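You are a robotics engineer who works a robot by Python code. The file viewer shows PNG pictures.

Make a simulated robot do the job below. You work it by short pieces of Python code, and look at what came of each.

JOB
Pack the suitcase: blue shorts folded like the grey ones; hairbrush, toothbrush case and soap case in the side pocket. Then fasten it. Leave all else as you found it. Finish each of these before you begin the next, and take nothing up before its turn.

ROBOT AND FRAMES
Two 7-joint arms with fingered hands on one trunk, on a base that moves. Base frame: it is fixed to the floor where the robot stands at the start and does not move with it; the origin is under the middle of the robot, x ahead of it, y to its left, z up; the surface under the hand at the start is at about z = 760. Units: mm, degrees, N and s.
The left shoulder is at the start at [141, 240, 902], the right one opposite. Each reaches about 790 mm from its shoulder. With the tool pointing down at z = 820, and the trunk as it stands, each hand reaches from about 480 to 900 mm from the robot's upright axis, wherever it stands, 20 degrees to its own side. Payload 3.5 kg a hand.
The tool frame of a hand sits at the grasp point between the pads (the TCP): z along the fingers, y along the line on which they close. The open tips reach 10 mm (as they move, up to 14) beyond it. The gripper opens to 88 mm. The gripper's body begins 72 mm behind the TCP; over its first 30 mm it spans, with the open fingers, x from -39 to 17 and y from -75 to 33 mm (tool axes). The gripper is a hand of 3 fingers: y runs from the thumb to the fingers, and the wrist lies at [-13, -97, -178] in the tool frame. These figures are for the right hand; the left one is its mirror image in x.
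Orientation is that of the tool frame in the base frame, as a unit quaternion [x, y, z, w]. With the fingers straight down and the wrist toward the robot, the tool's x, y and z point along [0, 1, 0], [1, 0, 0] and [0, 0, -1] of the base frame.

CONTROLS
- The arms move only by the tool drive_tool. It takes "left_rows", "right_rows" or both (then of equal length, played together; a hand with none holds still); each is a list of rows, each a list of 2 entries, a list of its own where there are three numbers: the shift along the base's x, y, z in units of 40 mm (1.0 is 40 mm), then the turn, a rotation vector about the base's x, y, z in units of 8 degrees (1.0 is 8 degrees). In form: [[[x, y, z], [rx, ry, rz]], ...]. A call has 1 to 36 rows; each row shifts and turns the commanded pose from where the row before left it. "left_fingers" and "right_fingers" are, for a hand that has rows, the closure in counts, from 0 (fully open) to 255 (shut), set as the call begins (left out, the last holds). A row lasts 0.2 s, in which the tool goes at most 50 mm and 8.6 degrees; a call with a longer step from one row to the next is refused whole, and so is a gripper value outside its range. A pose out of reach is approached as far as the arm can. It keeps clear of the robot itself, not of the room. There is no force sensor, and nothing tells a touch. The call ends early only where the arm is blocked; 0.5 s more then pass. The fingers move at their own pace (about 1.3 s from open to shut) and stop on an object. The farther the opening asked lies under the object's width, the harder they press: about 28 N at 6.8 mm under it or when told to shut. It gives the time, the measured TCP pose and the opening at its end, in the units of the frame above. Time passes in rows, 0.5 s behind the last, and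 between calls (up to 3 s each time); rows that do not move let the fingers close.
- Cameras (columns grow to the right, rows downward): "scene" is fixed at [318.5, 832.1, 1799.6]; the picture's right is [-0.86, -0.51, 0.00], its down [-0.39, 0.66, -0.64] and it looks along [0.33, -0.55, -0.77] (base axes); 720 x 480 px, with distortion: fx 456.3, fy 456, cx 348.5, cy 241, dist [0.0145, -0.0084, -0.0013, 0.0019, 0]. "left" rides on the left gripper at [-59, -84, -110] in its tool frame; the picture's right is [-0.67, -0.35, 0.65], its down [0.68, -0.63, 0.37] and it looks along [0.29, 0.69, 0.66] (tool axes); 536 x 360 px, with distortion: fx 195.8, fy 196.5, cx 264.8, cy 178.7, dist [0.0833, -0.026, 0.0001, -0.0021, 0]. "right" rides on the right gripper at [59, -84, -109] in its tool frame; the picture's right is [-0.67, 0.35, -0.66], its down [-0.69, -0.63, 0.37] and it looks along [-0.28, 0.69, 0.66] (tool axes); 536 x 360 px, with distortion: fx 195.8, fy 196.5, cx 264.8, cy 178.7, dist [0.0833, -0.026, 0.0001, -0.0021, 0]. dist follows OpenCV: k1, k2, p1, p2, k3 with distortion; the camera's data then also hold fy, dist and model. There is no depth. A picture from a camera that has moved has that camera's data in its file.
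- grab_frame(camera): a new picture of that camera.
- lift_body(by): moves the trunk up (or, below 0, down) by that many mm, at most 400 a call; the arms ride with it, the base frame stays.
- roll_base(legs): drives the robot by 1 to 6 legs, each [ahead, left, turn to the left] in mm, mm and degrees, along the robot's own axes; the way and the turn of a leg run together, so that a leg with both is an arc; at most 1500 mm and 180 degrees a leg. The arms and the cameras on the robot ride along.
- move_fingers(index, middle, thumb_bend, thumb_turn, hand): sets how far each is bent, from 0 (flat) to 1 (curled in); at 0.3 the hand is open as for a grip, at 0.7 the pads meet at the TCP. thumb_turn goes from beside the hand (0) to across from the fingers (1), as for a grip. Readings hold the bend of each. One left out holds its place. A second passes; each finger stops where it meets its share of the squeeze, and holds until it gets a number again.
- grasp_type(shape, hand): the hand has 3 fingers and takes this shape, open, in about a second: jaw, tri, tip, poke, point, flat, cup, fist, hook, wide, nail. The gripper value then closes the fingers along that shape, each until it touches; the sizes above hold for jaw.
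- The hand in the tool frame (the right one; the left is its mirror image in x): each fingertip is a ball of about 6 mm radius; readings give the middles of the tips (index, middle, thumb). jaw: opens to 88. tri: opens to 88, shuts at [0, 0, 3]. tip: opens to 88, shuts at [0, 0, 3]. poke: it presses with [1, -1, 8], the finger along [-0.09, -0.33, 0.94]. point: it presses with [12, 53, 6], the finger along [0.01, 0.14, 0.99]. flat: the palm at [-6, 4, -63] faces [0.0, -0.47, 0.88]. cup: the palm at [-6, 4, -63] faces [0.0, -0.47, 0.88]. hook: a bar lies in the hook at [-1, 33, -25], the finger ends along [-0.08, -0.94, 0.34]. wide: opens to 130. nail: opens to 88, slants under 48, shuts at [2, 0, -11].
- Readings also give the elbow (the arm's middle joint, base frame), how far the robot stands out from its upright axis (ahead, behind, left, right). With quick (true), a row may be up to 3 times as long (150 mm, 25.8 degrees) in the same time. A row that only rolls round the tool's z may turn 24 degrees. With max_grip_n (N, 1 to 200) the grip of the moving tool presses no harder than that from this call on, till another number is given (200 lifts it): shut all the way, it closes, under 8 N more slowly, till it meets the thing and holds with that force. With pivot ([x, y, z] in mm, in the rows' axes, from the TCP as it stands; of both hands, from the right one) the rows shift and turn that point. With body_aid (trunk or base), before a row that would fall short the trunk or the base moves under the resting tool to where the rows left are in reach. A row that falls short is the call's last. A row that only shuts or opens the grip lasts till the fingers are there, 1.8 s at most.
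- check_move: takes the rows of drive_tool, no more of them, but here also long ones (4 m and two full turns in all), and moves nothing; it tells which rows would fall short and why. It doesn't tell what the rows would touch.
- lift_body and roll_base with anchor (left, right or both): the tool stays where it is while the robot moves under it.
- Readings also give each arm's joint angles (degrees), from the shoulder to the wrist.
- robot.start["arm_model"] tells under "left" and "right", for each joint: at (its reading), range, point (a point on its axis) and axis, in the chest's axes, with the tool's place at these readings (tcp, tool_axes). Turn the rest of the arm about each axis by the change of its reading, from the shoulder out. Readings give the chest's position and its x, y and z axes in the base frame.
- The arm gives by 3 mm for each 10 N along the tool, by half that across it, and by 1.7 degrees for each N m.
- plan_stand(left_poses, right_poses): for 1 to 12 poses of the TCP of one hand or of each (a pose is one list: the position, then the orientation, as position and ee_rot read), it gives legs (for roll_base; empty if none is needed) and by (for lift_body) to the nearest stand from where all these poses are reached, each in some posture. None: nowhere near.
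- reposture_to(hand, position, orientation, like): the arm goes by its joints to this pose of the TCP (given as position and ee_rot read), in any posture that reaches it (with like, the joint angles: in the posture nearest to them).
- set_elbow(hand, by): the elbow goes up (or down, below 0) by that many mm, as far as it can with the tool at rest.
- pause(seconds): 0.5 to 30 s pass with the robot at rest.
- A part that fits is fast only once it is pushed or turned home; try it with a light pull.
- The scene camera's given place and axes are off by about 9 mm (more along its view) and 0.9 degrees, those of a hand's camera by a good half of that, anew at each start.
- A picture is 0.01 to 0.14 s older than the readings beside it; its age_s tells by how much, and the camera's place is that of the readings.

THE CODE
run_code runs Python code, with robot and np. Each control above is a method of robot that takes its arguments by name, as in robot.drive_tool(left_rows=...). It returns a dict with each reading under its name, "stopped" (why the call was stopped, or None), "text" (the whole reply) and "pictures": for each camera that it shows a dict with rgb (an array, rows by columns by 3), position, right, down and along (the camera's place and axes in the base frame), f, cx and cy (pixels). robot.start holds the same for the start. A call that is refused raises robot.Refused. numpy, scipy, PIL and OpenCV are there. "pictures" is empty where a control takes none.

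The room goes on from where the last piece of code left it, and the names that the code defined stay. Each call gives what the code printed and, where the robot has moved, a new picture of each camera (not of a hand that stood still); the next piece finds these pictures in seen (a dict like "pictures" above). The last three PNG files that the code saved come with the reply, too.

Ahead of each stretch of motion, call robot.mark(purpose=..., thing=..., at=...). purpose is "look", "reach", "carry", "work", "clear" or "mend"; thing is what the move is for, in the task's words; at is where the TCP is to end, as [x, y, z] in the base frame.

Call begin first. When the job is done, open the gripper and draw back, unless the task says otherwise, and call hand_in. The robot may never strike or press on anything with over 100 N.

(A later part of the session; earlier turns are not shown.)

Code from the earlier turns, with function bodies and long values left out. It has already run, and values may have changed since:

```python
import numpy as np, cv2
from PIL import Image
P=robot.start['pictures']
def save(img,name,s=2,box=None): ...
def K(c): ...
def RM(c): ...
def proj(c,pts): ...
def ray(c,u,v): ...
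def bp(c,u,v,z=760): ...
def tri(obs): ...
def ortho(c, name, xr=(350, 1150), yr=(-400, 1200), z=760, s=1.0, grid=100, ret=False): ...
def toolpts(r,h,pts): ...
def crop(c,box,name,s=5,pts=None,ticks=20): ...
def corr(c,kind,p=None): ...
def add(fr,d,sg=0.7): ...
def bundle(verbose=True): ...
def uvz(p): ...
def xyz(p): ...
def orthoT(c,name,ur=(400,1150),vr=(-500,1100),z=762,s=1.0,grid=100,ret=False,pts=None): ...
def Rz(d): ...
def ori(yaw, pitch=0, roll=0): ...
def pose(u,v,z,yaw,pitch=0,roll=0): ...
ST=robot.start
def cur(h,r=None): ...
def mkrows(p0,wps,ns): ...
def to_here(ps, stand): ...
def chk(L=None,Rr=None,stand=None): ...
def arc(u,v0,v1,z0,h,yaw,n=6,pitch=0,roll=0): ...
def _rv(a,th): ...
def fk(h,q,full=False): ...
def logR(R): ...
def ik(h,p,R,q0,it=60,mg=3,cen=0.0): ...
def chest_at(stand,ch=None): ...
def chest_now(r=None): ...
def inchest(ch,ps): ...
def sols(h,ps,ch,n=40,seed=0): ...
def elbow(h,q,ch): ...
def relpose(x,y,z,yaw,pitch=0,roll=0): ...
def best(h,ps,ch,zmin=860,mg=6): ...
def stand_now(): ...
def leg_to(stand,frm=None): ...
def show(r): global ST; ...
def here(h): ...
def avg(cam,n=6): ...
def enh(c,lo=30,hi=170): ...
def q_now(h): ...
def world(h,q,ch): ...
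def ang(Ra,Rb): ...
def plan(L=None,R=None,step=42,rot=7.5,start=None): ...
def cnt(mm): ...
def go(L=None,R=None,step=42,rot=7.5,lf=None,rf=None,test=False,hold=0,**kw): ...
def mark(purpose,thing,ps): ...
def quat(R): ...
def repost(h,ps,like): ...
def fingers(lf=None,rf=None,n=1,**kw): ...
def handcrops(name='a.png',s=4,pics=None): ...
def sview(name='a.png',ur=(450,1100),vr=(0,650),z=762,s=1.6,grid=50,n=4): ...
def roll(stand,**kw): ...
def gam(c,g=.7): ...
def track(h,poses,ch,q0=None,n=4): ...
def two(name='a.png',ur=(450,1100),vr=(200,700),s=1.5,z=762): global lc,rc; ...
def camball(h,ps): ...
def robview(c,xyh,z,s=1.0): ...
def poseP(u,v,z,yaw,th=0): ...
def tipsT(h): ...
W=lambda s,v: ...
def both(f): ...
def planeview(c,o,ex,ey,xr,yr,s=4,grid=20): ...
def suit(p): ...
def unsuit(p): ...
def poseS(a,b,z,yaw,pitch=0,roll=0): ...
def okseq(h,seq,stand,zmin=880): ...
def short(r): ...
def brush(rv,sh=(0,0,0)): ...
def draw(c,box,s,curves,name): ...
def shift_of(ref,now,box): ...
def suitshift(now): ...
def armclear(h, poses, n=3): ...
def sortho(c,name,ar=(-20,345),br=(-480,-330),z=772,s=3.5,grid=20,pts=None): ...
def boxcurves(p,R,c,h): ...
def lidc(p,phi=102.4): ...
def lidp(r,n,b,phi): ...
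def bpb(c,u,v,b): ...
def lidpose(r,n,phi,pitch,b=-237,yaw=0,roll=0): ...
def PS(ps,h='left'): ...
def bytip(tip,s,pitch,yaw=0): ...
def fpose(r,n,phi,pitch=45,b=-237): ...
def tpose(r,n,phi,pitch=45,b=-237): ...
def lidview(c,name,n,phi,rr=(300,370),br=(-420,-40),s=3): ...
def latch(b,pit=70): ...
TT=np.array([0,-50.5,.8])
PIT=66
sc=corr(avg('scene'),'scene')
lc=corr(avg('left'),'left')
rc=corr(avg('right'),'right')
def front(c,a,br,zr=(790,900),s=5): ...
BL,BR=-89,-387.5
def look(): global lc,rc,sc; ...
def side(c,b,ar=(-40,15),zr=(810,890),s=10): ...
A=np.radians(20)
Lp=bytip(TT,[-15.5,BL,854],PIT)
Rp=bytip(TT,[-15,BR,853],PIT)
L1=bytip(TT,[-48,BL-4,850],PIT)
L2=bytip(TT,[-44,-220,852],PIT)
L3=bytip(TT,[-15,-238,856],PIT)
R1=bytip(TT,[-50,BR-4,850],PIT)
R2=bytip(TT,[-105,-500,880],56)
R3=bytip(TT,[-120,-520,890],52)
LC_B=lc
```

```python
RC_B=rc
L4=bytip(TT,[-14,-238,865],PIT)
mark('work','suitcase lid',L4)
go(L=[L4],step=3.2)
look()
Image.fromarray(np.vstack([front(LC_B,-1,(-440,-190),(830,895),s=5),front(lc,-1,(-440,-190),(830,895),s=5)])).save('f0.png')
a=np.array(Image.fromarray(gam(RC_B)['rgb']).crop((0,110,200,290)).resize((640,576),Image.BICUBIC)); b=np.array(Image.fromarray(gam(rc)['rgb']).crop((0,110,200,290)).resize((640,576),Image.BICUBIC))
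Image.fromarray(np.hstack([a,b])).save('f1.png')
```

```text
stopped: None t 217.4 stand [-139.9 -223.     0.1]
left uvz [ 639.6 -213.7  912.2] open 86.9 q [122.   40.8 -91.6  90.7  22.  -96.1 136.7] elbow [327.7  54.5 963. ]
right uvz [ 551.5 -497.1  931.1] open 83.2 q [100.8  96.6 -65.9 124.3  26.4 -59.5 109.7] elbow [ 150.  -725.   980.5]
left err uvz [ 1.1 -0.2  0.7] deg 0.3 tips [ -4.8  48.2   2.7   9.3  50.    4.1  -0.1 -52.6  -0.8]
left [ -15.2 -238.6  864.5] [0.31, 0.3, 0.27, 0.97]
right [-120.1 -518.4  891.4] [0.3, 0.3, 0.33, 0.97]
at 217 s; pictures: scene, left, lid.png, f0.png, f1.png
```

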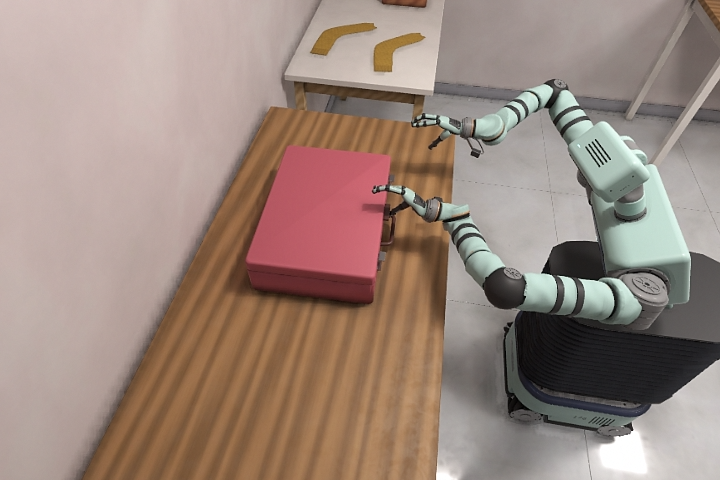

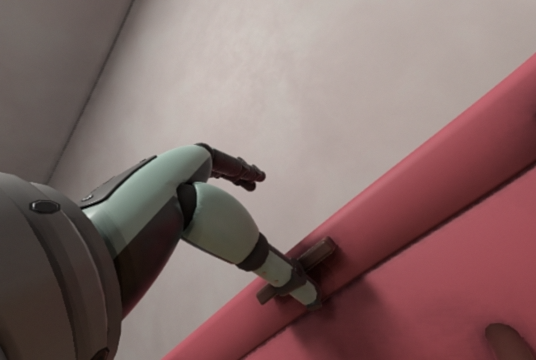

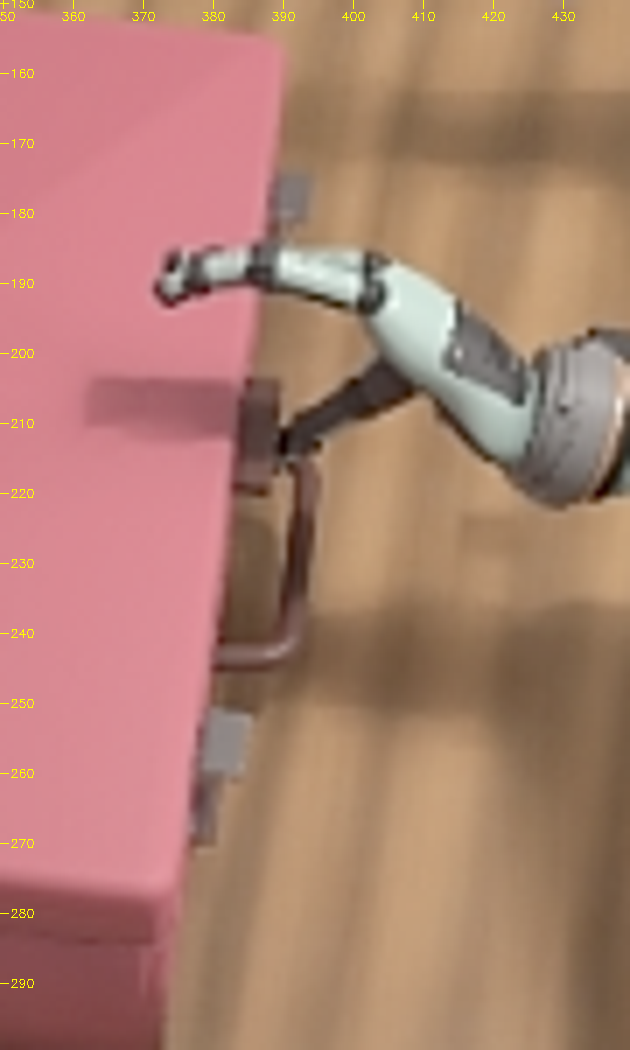

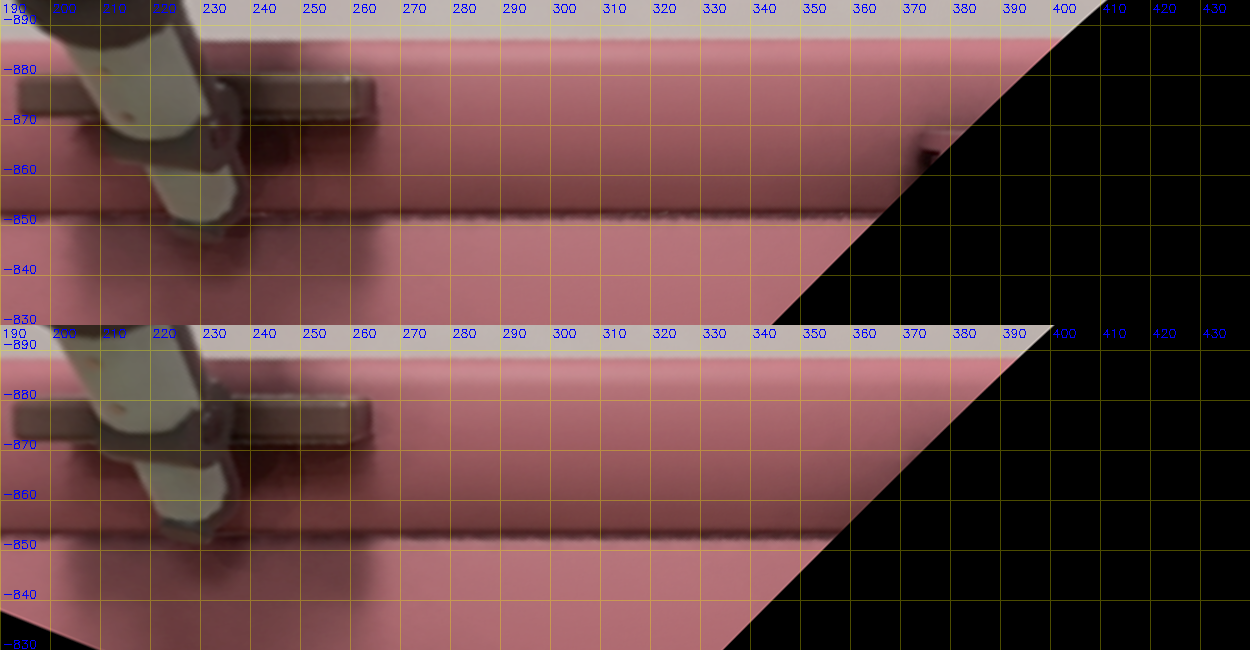

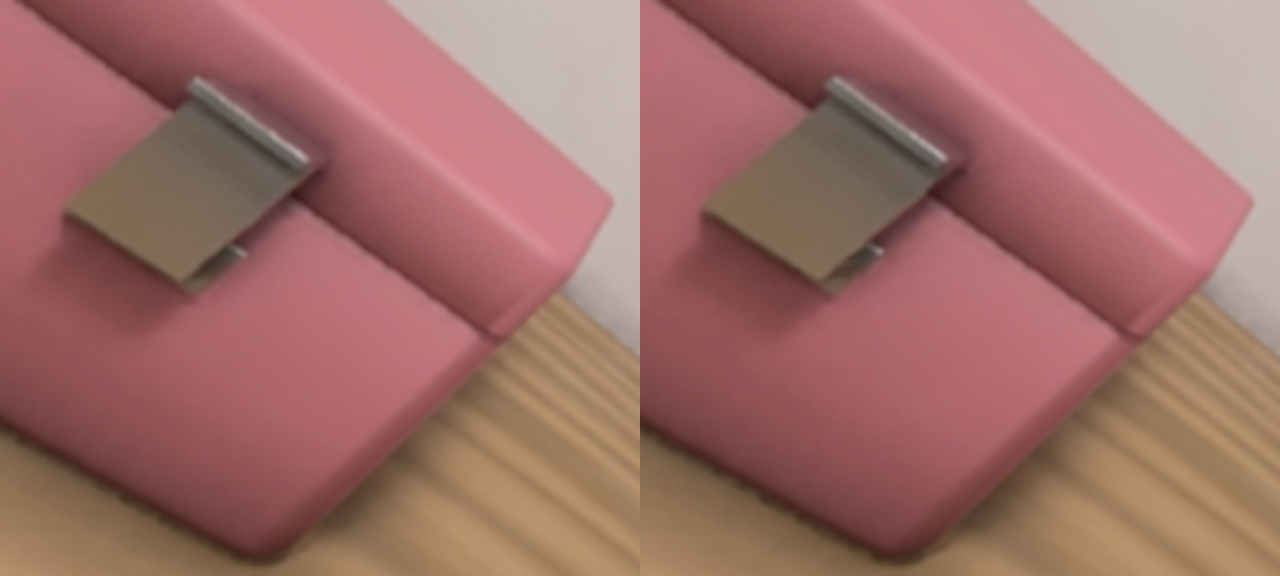

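```python
L5=bytip(TT,[-34,-236,858],PIT); L6=bytip(TT,[-125,-130,895],52)
armclear('left',[L5,L6])
mark('clear','suitcase',L6)
go(L=[L5,L6],step=[12,38])
sc=corr(avg('scene'),'scene'); lc=corr(avg('left'),'left')
Image.fromarray(gam(lc)['rgb']).resize((1072,720),Image.BICUBIC).save('lc.png')
Image.fromarray(np.vstack([P['scene']['rgb'],sc['rgb']])).resize((1080,1440),Image.BICUBIC).save('cmp.png')
crop(gam(sc),(235,135,420,310),'lid.png',5,ticks=20)
```

```text
left arm axis to suitcase 207, to table 128 (radius ~55) end q [ 124.    67.9  -84.   124.5   44.7 -101.5  129.7] elbow [ 269.2  175.  1003.1]
stopped: None t 219.2 stand [-139.8 -223.     0.1]
left uvz [ 532.9 -108.9  934.4] open 82.5 q [ 124.9   67.6  -84.4  125.3   45.7 -103.4  131.2] elbow [ 271.7  175.7 1008.2]
right uvz [ 551.4 -497.4  930.3] open 83.2 q [100.6  96.4 -66.  124.1  26.1 -59.4 109.8] elbow [ 147.5 -728.2  978.5]
left err uvz [-1.8 -0.1 -0.9] deg 0.4 tips [ -4.8  48.2   2.7   9.3  50.    4.1   0.8 -49.4   0.7]
at 219 s; pictures: scene, left, lc.png, cmp.png, lid.png
```

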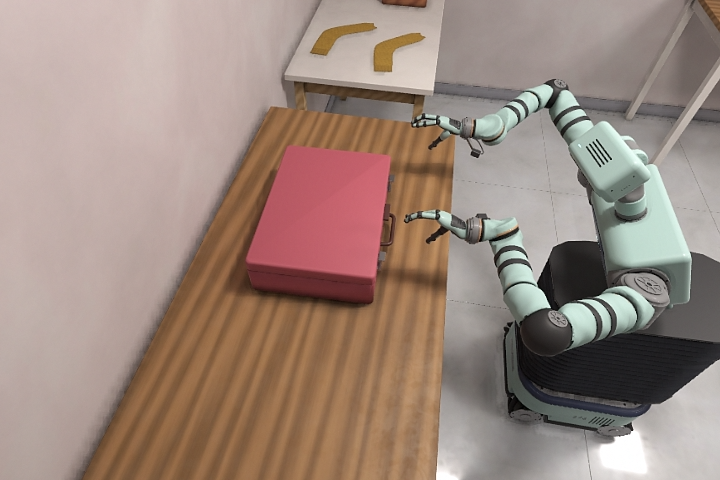

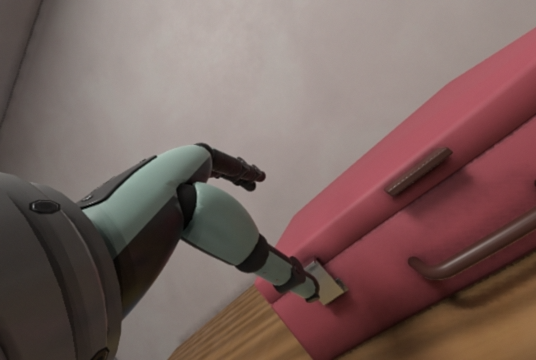

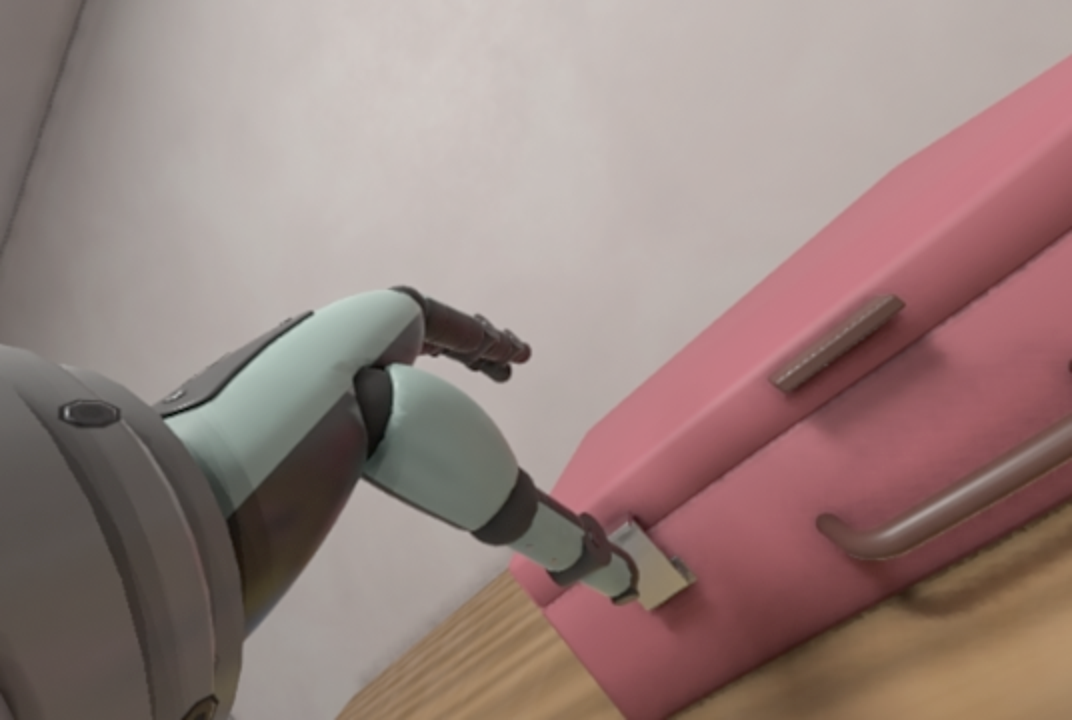

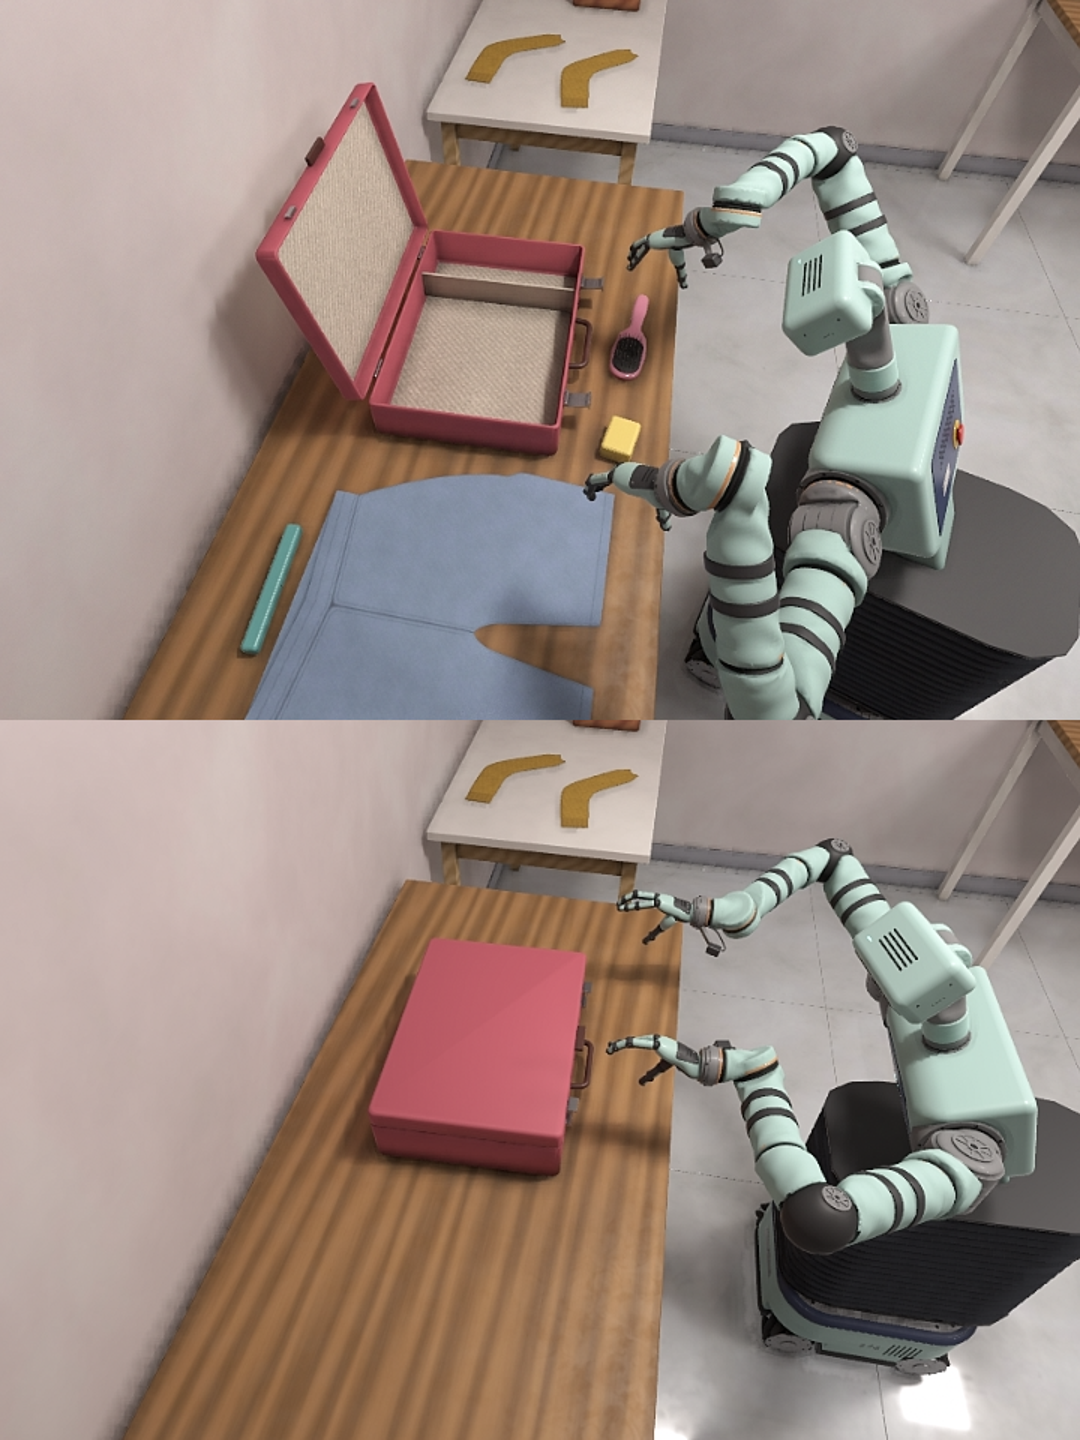

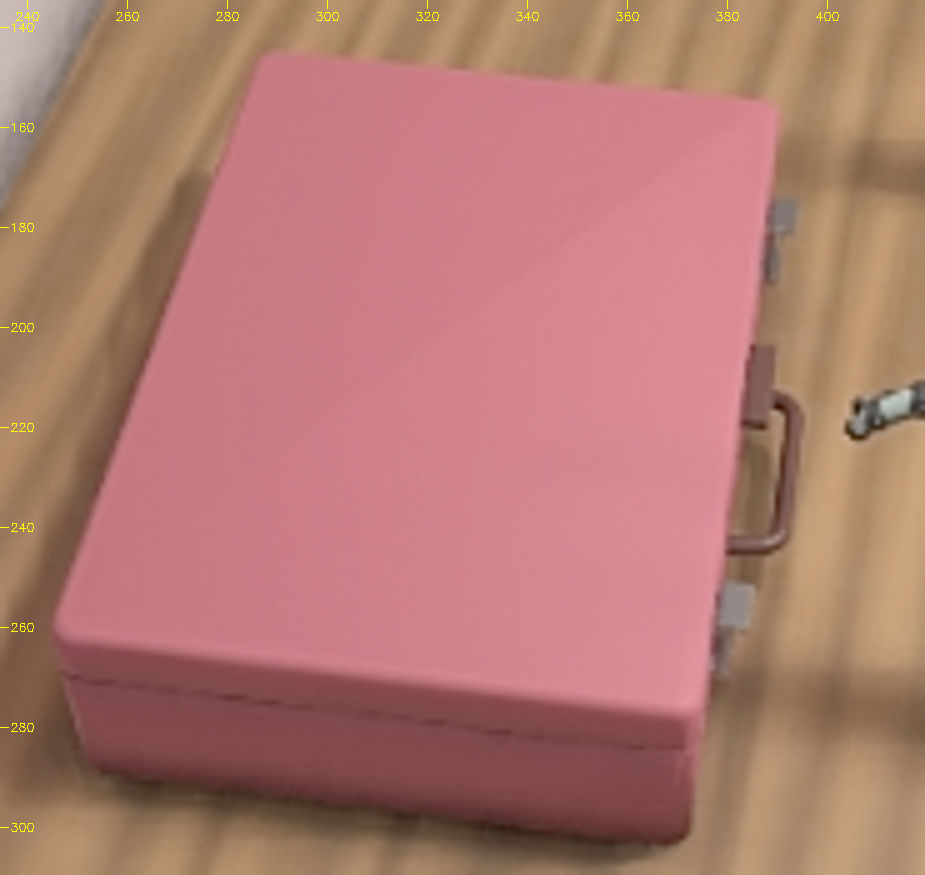

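Request:
hand_in()

```text
Handed in.
```

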